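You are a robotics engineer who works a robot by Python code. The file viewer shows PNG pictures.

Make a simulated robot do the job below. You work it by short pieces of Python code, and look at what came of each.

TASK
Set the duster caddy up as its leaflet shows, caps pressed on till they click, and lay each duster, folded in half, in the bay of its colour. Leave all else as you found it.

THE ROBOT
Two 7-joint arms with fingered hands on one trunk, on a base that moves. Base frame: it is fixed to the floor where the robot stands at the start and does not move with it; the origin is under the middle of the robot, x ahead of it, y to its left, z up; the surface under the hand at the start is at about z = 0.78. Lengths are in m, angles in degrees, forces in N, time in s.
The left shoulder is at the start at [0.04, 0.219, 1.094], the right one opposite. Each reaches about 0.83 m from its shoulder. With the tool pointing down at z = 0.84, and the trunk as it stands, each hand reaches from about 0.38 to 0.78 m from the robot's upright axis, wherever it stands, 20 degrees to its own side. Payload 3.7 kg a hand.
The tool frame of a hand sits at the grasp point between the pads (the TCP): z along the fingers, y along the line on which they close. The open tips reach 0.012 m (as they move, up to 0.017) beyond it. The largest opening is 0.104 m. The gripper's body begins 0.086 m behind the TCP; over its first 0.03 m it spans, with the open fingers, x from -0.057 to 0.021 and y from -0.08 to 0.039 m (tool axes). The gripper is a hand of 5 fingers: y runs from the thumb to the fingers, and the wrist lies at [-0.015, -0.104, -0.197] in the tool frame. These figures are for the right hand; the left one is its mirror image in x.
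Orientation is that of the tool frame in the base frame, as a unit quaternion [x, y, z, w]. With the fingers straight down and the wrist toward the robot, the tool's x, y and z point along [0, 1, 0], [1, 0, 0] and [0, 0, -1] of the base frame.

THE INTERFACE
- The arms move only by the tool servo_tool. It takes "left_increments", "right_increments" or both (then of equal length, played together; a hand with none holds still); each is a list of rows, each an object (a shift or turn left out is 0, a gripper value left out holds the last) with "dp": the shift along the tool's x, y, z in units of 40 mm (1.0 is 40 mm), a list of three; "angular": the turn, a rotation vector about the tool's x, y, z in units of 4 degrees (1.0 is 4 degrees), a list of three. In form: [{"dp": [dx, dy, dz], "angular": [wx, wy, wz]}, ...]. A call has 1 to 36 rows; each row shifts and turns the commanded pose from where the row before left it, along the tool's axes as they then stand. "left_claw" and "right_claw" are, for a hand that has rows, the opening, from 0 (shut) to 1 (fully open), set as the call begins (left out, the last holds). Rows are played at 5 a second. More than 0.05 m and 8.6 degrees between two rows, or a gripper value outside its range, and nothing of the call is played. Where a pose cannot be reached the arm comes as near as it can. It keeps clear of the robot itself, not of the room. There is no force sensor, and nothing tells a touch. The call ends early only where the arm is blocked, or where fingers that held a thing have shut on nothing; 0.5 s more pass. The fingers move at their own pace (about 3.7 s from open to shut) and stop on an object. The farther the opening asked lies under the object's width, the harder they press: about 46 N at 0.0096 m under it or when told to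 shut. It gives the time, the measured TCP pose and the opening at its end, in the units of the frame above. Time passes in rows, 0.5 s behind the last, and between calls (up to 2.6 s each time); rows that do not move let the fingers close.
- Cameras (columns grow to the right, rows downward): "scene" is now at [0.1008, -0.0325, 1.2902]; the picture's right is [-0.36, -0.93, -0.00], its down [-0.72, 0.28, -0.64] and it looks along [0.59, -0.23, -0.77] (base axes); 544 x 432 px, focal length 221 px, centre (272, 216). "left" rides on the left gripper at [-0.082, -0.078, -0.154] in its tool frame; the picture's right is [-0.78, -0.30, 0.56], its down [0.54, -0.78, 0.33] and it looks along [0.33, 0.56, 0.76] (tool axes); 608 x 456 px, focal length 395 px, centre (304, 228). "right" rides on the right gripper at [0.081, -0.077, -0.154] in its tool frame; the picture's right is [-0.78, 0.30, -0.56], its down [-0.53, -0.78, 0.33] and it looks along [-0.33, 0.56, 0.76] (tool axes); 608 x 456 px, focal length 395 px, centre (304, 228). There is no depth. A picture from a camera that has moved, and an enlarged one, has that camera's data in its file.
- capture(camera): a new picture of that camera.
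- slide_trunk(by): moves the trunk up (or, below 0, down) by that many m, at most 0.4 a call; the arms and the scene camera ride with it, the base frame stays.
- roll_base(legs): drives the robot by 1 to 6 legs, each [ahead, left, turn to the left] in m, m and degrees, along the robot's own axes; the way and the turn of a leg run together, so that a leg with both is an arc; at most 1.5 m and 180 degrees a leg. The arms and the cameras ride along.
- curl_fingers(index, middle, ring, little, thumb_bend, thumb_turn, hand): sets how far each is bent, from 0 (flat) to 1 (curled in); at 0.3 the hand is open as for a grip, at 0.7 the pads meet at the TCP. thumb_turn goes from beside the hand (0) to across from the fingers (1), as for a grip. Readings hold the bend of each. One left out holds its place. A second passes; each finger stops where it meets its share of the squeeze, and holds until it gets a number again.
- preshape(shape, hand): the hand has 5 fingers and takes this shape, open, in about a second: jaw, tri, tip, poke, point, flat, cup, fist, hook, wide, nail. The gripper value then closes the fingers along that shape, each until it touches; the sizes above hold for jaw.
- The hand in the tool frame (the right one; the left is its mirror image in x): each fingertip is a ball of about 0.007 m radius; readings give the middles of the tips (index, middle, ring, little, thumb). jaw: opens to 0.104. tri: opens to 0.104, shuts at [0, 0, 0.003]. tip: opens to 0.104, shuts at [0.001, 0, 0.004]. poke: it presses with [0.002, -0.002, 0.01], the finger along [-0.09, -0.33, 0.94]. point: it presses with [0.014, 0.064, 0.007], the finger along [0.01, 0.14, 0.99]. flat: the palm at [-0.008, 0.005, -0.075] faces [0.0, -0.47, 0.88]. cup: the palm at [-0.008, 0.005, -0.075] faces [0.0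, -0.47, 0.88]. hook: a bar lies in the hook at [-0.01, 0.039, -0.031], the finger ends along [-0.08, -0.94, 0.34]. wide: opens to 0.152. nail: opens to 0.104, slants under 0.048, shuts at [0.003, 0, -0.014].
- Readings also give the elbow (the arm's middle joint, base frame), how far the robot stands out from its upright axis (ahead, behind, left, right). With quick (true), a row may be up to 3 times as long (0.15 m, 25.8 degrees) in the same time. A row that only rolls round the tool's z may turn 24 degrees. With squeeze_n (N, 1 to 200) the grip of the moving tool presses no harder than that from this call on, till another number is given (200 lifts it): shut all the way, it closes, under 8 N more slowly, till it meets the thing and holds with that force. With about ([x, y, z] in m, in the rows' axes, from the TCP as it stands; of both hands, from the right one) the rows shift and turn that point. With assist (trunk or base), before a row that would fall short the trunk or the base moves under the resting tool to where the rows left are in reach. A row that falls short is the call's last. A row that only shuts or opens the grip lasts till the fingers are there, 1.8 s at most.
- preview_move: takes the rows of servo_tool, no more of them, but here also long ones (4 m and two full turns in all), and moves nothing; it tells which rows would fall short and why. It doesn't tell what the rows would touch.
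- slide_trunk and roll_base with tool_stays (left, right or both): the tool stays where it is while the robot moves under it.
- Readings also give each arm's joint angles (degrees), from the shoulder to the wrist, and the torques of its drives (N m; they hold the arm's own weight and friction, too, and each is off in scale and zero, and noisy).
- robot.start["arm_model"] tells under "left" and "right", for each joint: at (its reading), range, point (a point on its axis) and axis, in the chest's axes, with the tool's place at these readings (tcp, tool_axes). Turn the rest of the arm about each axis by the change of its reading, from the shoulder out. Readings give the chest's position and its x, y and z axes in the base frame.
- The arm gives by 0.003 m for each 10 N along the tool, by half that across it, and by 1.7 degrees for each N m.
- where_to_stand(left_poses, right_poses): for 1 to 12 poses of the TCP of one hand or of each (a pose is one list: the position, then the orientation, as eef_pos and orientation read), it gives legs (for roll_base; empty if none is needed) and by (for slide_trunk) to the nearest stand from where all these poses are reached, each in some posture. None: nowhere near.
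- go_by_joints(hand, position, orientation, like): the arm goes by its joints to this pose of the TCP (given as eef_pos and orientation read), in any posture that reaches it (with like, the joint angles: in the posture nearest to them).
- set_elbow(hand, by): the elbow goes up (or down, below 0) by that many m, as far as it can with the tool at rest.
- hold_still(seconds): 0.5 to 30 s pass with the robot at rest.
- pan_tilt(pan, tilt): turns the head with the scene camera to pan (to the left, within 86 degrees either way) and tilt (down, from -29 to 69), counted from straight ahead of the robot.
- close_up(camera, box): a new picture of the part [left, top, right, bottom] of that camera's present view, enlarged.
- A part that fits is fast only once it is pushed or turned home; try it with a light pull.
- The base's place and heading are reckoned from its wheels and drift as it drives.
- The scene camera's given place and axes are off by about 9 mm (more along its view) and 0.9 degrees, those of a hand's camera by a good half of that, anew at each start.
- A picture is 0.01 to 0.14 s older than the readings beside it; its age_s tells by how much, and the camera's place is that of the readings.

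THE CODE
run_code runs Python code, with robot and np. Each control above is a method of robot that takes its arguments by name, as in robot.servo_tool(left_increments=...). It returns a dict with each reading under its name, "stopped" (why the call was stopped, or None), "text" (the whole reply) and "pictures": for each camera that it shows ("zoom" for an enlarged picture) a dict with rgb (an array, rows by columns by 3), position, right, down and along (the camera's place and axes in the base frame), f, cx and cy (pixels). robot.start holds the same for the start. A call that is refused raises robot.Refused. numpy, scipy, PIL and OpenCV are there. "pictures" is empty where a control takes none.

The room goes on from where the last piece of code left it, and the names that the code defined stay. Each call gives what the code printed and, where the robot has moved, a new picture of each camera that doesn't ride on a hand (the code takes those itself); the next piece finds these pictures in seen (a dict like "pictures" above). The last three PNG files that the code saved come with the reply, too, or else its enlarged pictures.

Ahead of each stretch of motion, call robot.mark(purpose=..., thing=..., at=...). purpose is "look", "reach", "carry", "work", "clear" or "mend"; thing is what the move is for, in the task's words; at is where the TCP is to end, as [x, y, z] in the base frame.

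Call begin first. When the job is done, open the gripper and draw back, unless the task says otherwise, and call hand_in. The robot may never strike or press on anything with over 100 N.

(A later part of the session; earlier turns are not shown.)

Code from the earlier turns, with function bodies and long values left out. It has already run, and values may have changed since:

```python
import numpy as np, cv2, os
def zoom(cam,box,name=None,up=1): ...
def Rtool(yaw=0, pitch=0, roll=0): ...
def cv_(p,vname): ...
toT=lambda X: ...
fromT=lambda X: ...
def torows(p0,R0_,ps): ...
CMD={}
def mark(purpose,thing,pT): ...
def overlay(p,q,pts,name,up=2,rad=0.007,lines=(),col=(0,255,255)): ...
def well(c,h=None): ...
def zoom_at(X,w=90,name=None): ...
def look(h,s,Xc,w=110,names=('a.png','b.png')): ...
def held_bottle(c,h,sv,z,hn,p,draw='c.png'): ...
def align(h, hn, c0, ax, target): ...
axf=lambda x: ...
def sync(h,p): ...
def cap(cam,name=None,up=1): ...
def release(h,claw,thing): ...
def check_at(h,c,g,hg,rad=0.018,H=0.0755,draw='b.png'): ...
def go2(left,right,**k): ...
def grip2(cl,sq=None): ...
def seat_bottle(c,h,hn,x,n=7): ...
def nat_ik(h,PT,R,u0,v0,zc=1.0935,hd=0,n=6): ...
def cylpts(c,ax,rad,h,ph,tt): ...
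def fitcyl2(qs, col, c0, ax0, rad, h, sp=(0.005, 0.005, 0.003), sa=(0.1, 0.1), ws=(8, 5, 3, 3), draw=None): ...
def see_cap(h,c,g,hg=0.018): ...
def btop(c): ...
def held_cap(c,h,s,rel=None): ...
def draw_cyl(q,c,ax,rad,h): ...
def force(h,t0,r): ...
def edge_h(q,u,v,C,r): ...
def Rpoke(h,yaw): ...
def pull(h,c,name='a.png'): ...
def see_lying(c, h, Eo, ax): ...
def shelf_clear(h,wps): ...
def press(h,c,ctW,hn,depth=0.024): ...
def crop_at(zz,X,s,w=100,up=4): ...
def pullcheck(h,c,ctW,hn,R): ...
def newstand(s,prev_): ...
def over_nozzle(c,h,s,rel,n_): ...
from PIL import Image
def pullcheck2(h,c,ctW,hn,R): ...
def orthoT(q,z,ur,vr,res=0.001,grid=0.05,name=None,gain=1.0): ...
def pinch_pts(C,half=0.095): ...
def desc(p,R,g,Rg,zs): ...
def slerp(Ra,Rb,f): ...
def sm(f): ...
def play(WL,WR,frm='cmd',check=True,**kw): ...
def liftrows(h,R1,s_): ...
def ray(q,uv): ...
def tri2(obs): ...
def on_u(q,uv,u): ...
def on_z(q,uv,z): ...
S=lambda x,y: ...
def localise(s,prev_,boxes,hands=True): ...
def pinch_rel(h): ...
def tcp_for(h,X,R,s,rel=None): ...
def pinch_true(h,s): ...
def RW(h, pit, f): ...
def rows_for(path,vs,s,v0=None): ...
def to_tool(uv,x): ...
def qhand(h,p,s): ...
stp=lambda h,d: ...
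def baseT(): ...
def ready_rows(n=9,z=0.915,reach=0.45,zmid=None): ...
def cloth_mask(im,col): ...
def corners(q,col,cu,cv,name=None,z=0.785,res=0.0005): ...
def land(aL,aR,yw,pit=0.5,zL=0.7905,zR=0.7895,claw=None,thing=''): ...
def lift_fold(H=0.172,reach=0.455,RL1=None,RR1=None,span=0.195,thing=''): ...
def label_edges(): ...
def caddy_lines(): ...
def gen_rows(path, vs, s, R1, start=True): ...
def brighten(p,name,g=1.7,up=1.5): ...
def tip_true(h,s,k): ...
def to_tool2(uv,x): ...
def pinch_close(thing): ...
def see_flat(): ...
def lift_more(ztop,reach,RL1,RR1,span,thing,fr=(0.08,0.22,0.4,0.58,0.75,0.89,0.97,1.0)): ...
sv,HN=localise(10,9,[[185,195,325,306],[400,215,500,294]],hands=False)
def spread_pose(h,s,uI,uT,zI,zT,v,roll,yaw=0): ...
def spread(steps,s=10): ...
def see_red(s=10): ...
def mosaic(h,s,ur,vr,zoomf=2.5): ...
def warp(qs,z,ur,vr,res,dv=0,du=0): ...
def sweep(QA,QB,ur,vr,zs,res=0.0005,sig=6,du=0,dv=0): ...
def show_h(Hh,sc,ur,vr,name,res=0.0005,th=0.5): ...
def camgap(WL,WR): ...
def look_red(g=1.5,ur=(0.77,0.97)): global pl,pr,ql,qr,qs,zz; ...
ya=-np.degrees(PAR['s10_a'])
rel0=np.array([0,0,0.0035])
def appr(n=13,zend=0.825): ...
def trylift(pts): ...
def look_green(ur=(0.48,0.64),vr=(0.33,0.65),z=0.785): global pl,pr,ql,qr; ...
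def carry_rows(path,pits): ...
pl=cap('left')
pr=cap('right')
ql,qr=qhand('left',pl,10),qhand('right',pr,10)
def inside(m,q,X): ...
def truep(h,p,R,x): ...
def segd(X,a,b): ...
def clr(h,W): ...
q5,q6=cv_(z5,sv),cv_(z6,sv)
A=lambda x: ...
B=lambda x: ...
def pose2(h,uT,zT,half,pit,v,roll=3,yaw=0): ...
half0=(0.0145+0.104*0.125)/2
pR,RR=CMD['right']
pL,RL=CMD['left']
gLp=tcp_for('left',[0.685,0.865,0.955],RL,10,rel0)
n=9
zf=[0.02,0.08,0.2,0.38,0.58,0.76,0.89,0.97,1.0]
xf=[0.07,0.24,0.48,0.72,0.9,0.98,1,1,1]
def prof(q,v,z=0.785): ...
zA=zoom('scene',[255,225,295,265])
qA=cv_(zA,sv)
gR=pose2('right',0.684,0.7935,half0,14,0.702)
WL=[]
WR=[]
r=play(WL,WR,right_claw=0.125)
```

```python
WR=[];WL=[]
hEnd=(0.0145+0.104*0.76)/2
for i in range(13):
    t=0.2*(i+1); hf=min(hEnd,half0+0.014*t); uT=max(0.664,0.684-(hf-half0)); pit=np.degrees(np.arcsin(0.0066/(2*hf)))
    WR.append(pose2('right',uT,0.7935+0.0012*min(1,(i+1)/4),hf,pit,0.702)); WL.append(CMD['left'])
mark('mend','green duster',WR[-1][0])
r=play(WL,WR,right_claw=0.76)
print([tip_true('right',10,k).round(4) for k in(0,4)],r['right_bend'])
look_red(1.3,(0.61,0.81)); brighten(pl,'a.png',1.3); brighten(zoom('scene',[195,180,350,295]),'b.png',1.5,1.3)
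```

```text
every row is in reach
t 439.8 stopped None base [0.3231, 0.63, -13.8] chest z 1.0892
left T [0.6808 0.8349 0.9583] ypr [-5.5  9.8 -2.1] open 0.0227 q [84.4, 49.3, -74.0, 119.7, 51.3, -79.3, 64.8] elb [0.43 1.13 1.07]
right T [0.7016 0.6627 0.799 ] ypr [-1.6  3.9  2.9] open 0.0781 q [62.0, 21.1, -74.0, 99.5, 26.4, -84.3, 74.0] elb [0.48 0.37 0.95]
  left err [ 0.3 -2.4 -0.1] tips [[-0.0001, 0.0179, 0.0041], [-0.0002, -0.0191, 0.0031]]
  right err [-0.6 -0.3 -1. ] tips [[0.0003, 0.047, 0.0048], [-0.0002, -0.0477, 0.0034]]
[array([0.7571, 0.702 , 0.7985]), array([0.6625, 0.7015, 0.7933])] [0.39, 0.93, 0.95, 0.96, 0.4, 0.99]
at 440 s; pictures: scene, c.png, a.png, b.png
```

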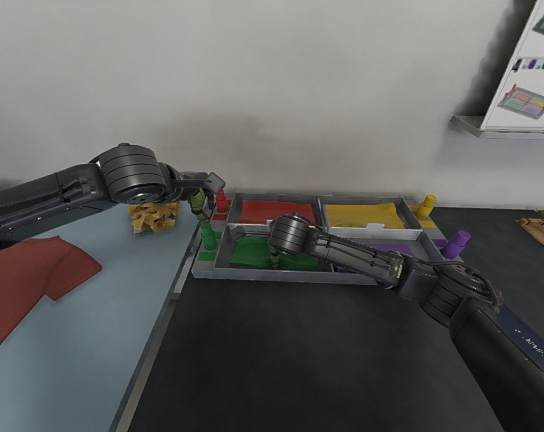

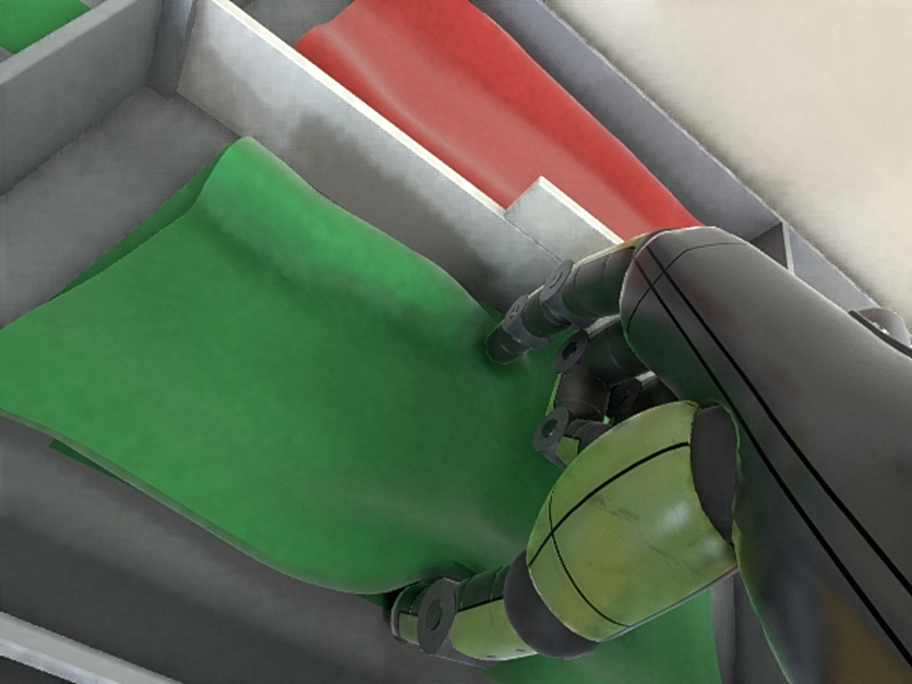

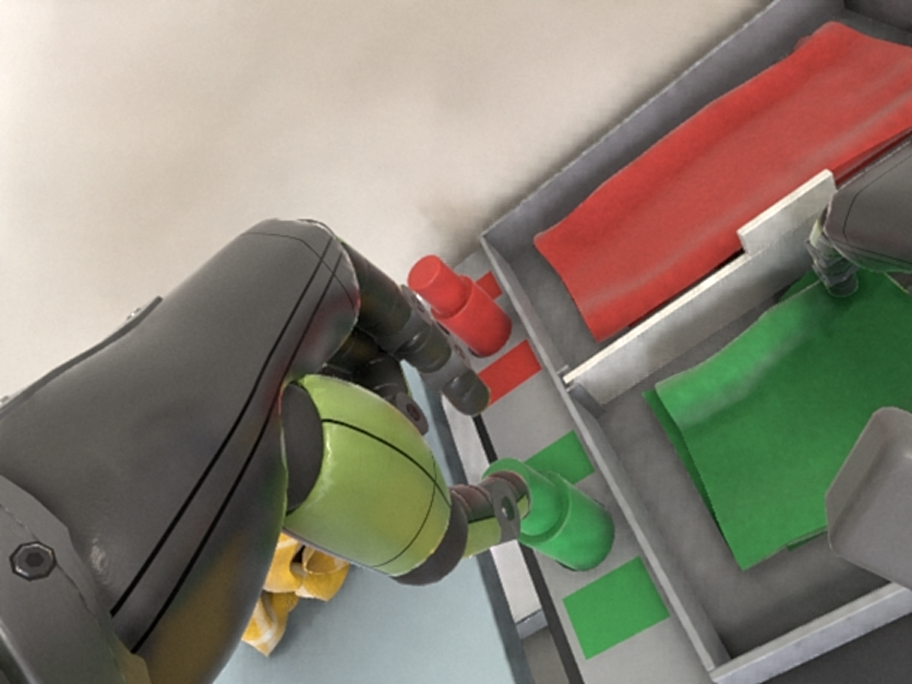

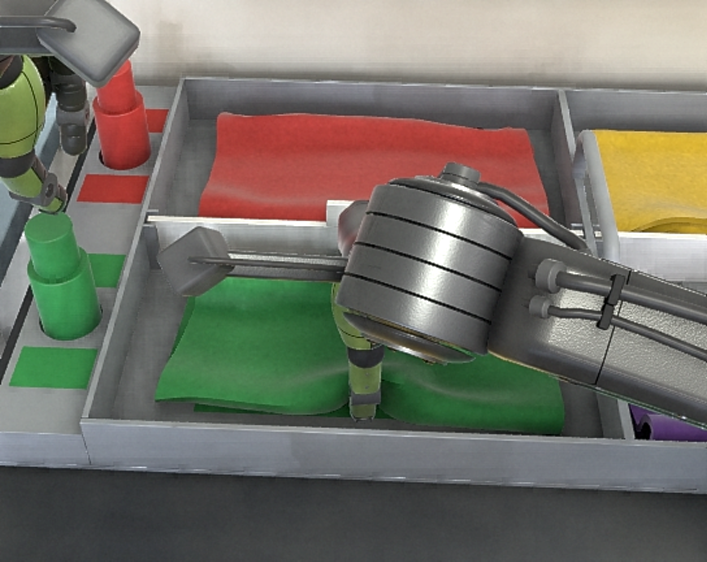

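```python
D=[[0,0,0.005],[0,0,0.016],[0,-0.001,0.036],[-0.002,-0.008,0.062],[-0.006,-0.025,0.09],[-0.011,-0.05,0.114],[-0.016,-0.075,0.132],[-0.019,-0.093,0.142],[-0.02,-0.1,0.145]]
R0_=CMD['right'][1]; Rn=Rtool(ya+6,6,3)
WR=[(CMD['right'][0]+np.array(d),slerp(R0_,Rn,sm((d[2]-0.03)/0.115))) for d in D]; WL=[CMD['left']]*len(D)
print(camgap(WL,WR),clr('right',WR))
mark('clear','green duster',WR[-1][0])
r=play(WL,WR)
look_red(1.3,(0.61,0.81)); brighten(zoom('scene',[195,180,350,295]),'b.png',1.5,1.3); brighten(pr,'c.png',1.3)
Image.fromarray(np.vstack([orthoT(x,0.787,(0.61,0.81),(0.54,0.88),0.0005,gain=1.6) for x in(ql,qr)])).save('a.png')
```

```text
[0.153 0.143 0.125 0.105 0.092 0.101 0.12  0.137 0.143] [81, 82, 86, 92, 98, 104, 111, 115, 117]
every row is in reach
t 442.1 stopped None base [0.323, 0.63, -13.8] chest z 1.0899
left T [0.6808 0.8344 0.9583] ypr [-5.5  9.8 -2.1] open 0.0227 q [84.3, 49.3, -74.1, 119.7, 51.2, -79.2, 64.8] elb [0.43 1.13 1.07]
right T [0.6815 0.5618 0.9442] ypr [4.6 5.9 3.1] open 0.0781 q [71.2, 39.6, -59.1, 116.1, 47.1, -89.9, 59.8] elb [0.45 0.28 1.02]
  left err [ 0.3 -2.9 -0.1] tips [[-0.0001, 0.0179, 0.0041], [-0.0002, -0.0191, 0.0031]]
  right err [-0.7 -1.2 -0.8] tips [[0.0003, 0.047, 0.0048], [-0.0002, -0.0477, 0.0034]]
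at 442 s; pictures: scene, b.png, c.png, a.png
```

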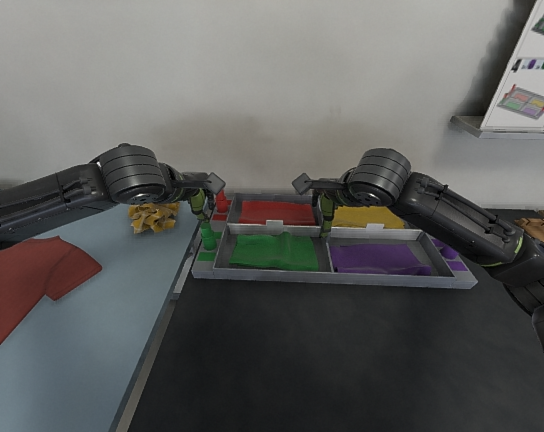

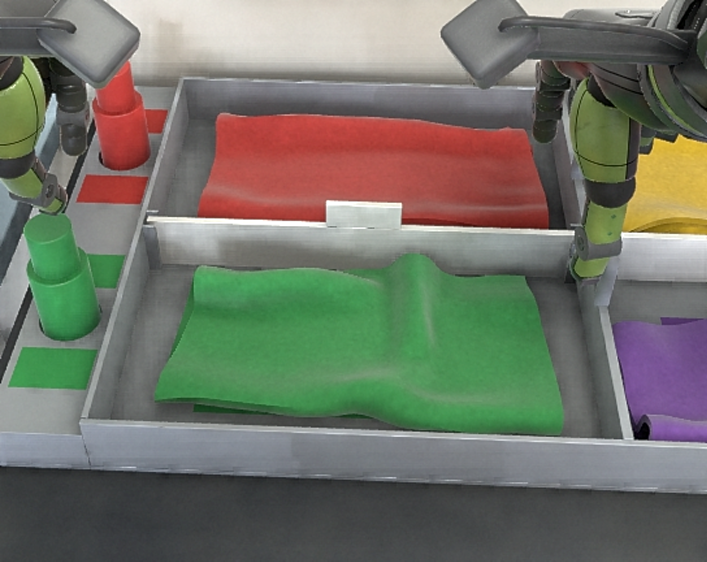

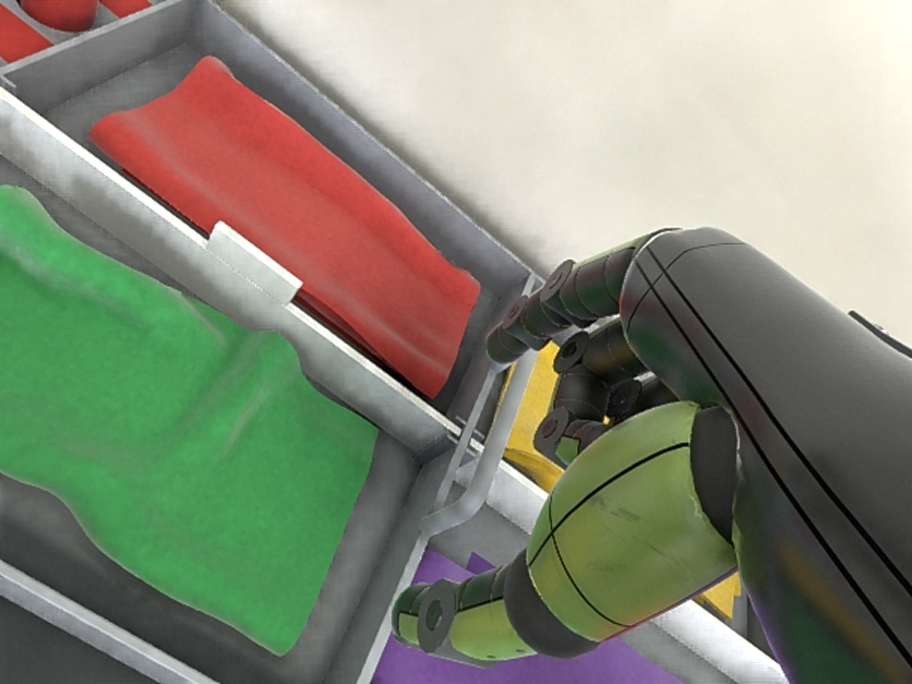

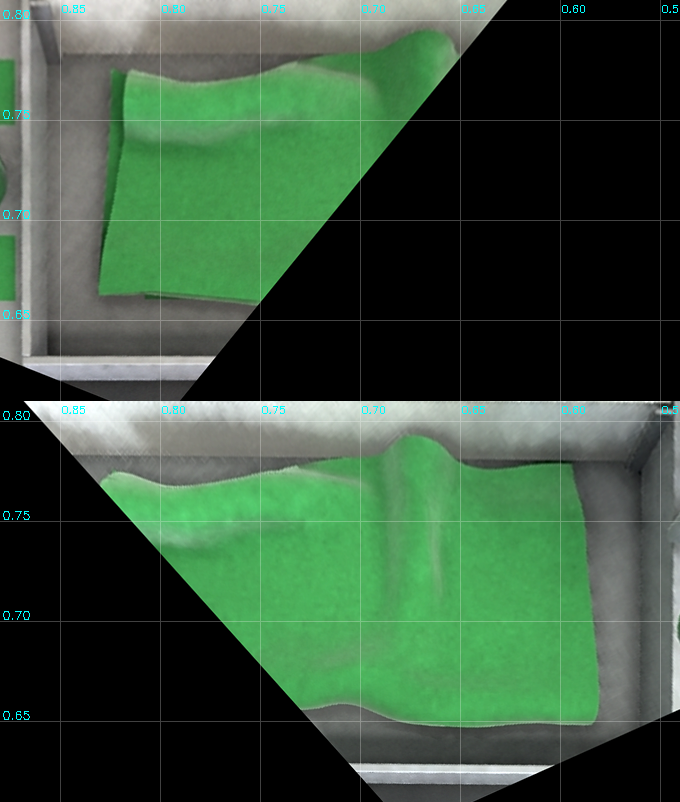

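```python
brighten(zoom('scene',[220,222,330,280]),'a.png',1.6,1.7)
brighten(zoom('scene',[320,192,480,295]),'b.png',1.6,1.7)
brighten(zoom('right',[100,170,300,450]),'c.png',1.4,1.5)
```

```text
at 442 s; pictures: a.png, b.png, c.png
```

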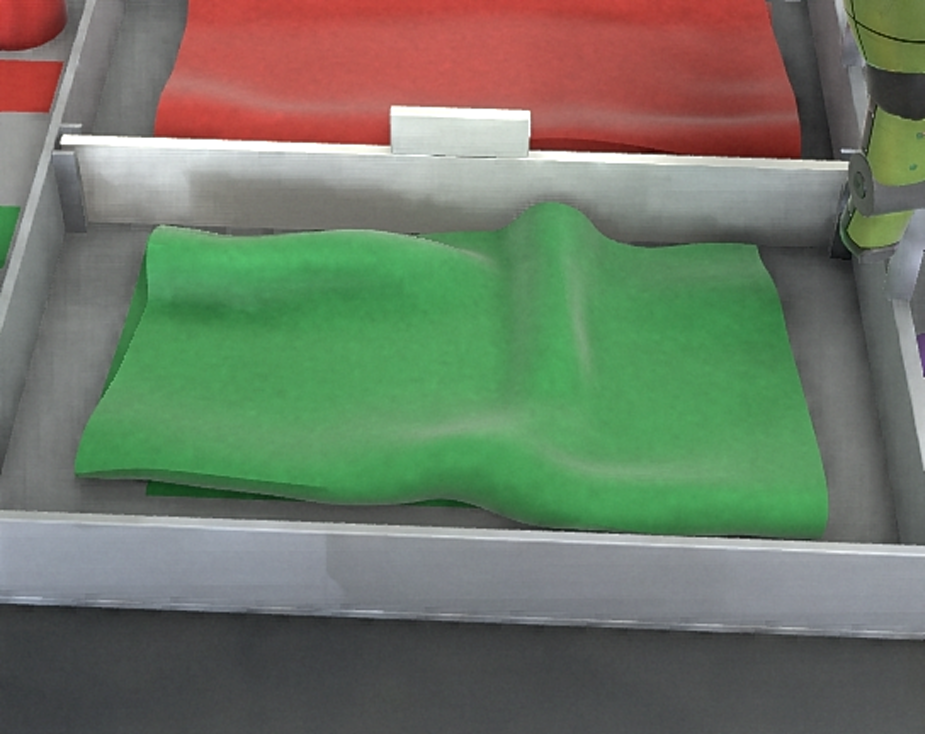

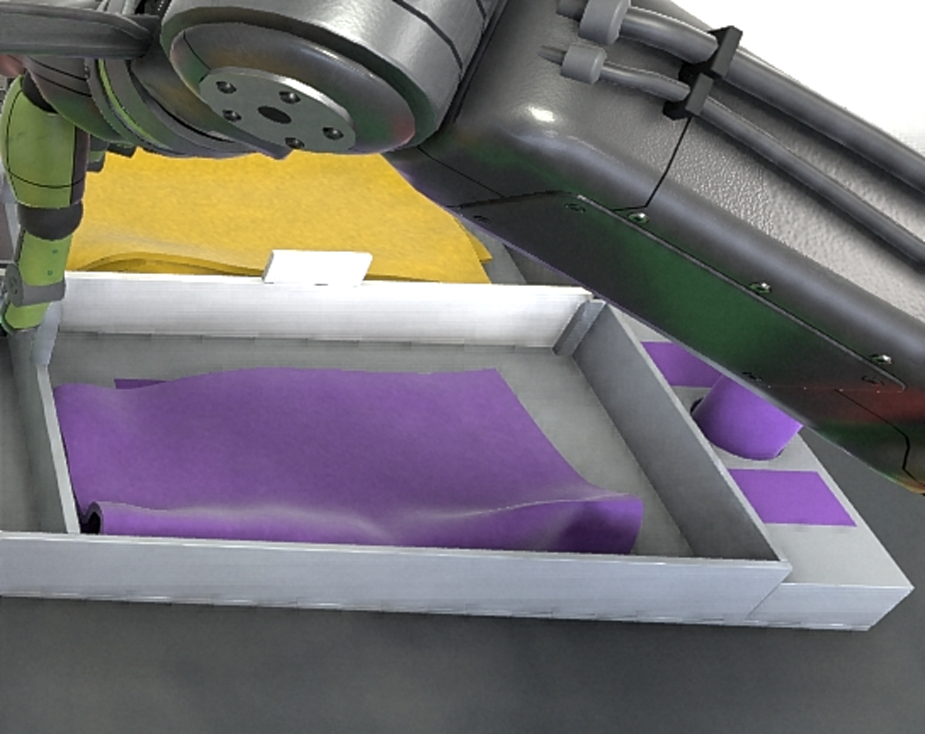

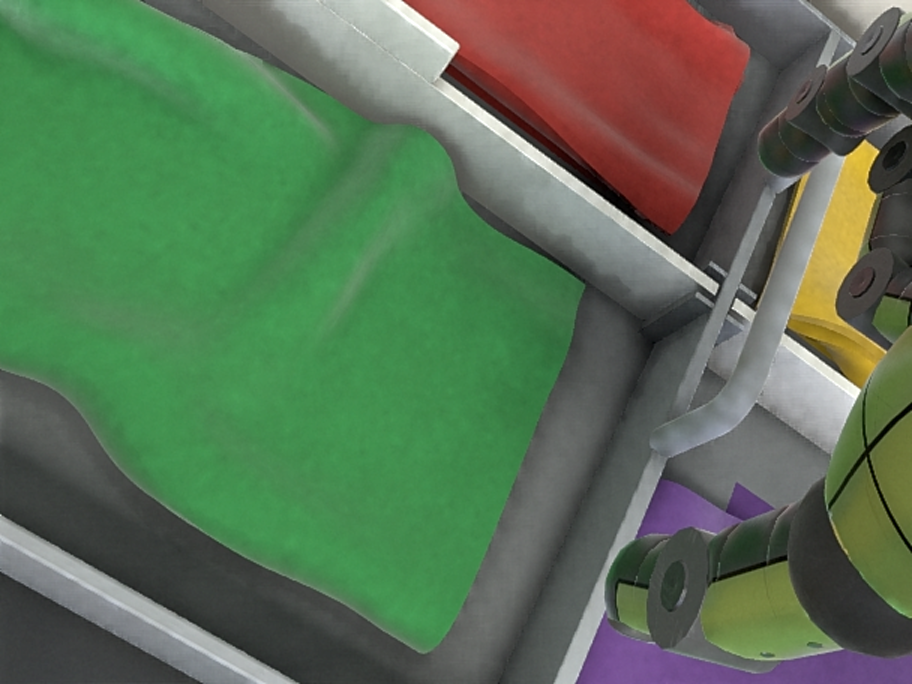

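```python
b=baseT(); G={'left':np.array([0.635,b[1]+0.21,1.06]),'right':np.array([0.635,b[1]-0.21,1.06])}
RF={'left':Rtool(0,10,-5),'right':Rtool(0,10,5)}
n=8; W={h:[(CMD[h][0]+(G[h]-CMD[h][0])*sm((i+1)/n),slerp(CMD[h][1],RF[h],sm((i+1)/n))) for i in range(n)] for h in G}
t=robot.preview_move(left_increments=torows(*CMD['left'],W['left']),right_increments=torows(*CMD['right'],W['right']))['text']; print(t.split('\n')[0])
if 'every row is in reach' in t:
    mark('clear','duster caddy',(G['left']+G['right'])/2)
    r=play(W['left'],W['right'],check=False,left_claw=1.0,right_claw=1.0)
    brighten(zoom('scene',[185,180,340,295]),'a.png',1.6,1.7)
    brighten(zoom('scene',[320,185,485,298]),'b.png',1.6,1.7)
    pr=cap('right'); brighten(pr,'c.png',1.4)
```

```text
every row is in reach
t 444.1 stopped None base [0.323, 0.63, -13.8] chest z 1.0906
left T [0.6357 0.8959 1.0599] ypr [ 0.2 10.  -4.8] open 0.0986 q [95.2, 60.0, -64.7, 123.8, 68.7, -87.6, 62.0] elb [0.38 1.17 1.12]
right T [0.6349 0.4764 1.0586] ypr [ 0.1 10.   5. ] open 0.0916 q [80.2, 53.8, -46.1, 124.0, 63.6, -97.4, 58.2] elb [0.41 0.22 1.07]
  left err [ 0.7 -2.3 -0.1] tips [[0.0, 0.0576, 0.0019], [-0.0004, -0.0584, 0.0021]]
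  right err [-0.1 -1.8 -1.4] tips [[-0.0002, 0.0578, 0.0017], [0.0003, -0.0603, 0.0024]]
at 445 s; pictures: scene, a.png, b.png, c.png
```

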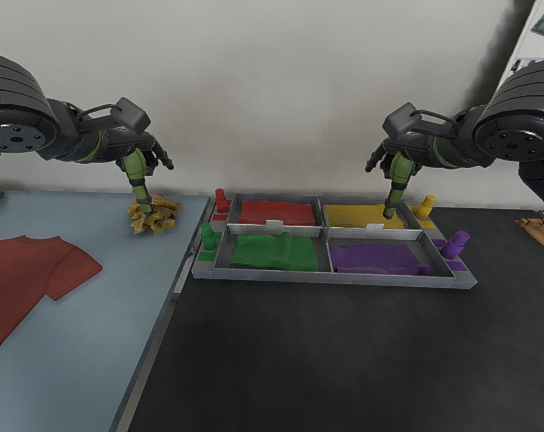

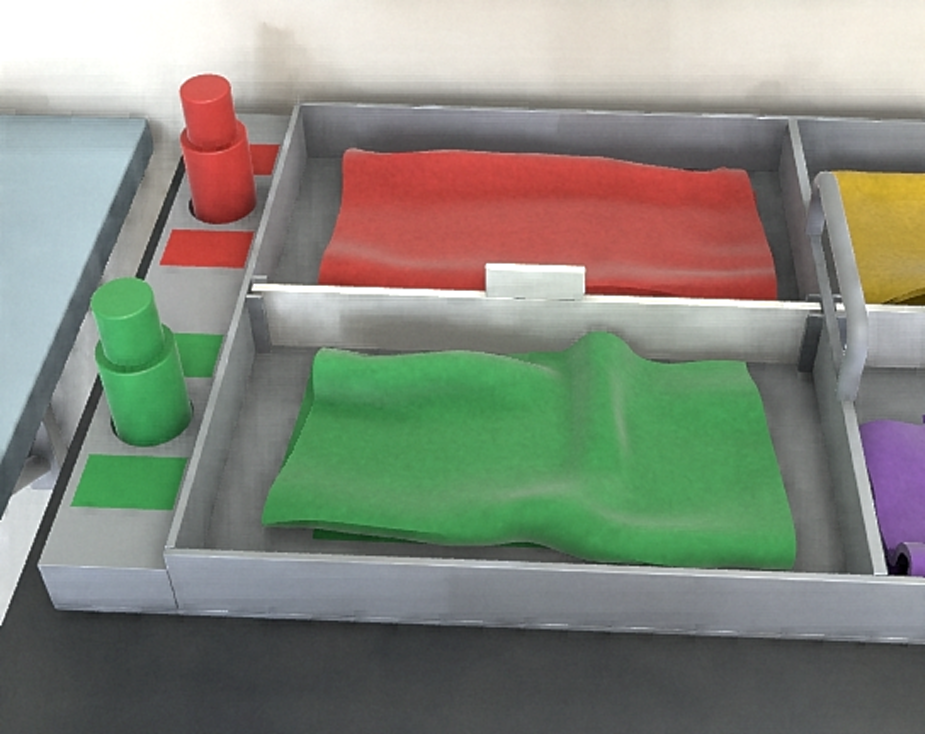

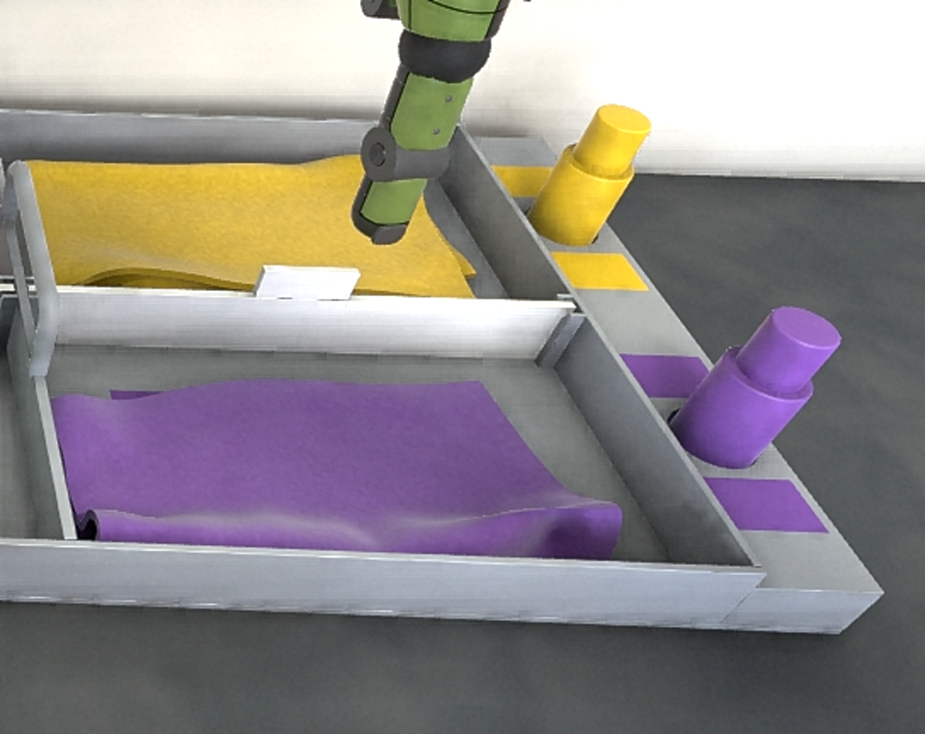

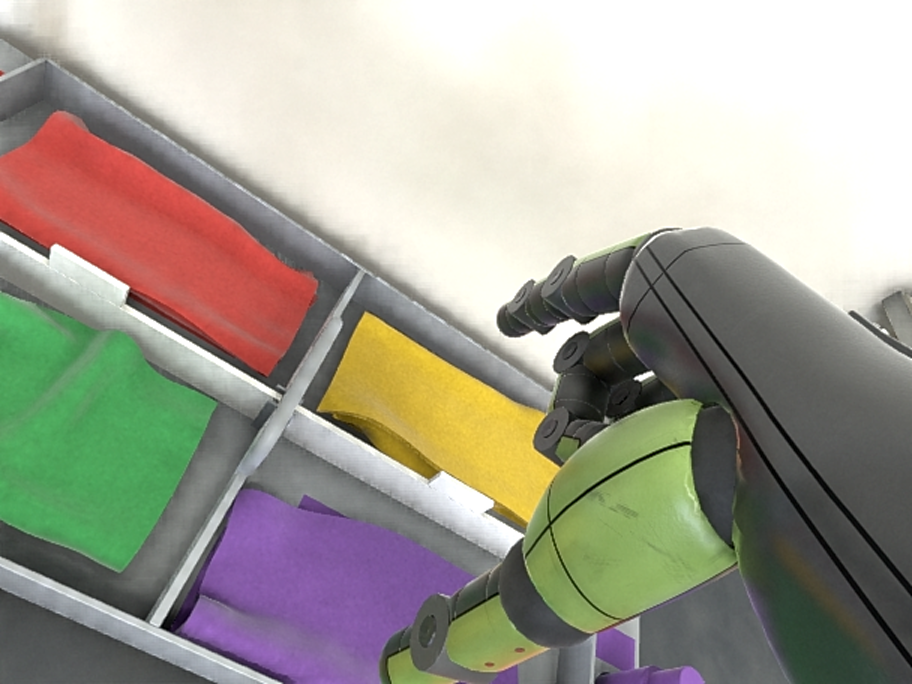

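```python
zf_=zoom('scene',[185,170,485,300]); qf=cv_(zf_,sv)
tops=[fromT(np.array([u,v,0.893])) for u in(0.706,0.866) for v in(0.228,0.890)]
overlay(zf_,qf,tops,'a.png',2,0.0125,lines=caddy_lines())
brighten(zoom('right',[195,195,385,360]),'b.png',1.5,1.5)
```

```text
at 448 s; pictures: a.png, b.png
```

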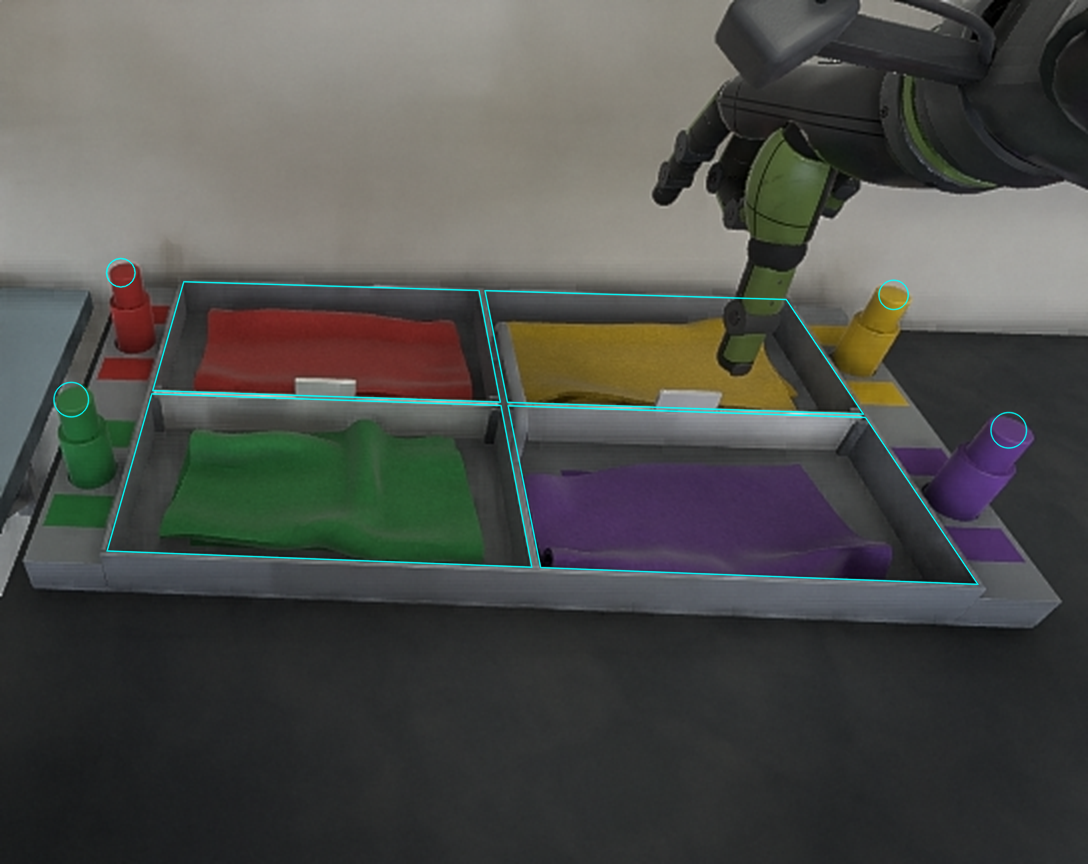

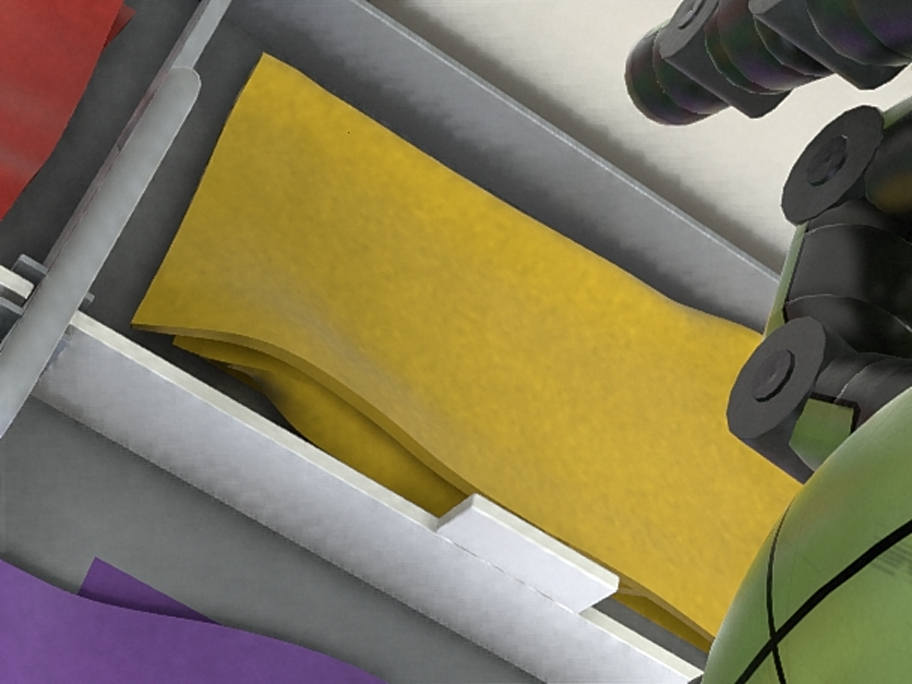

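Request:
hand_in()

```text
Handed in.
```

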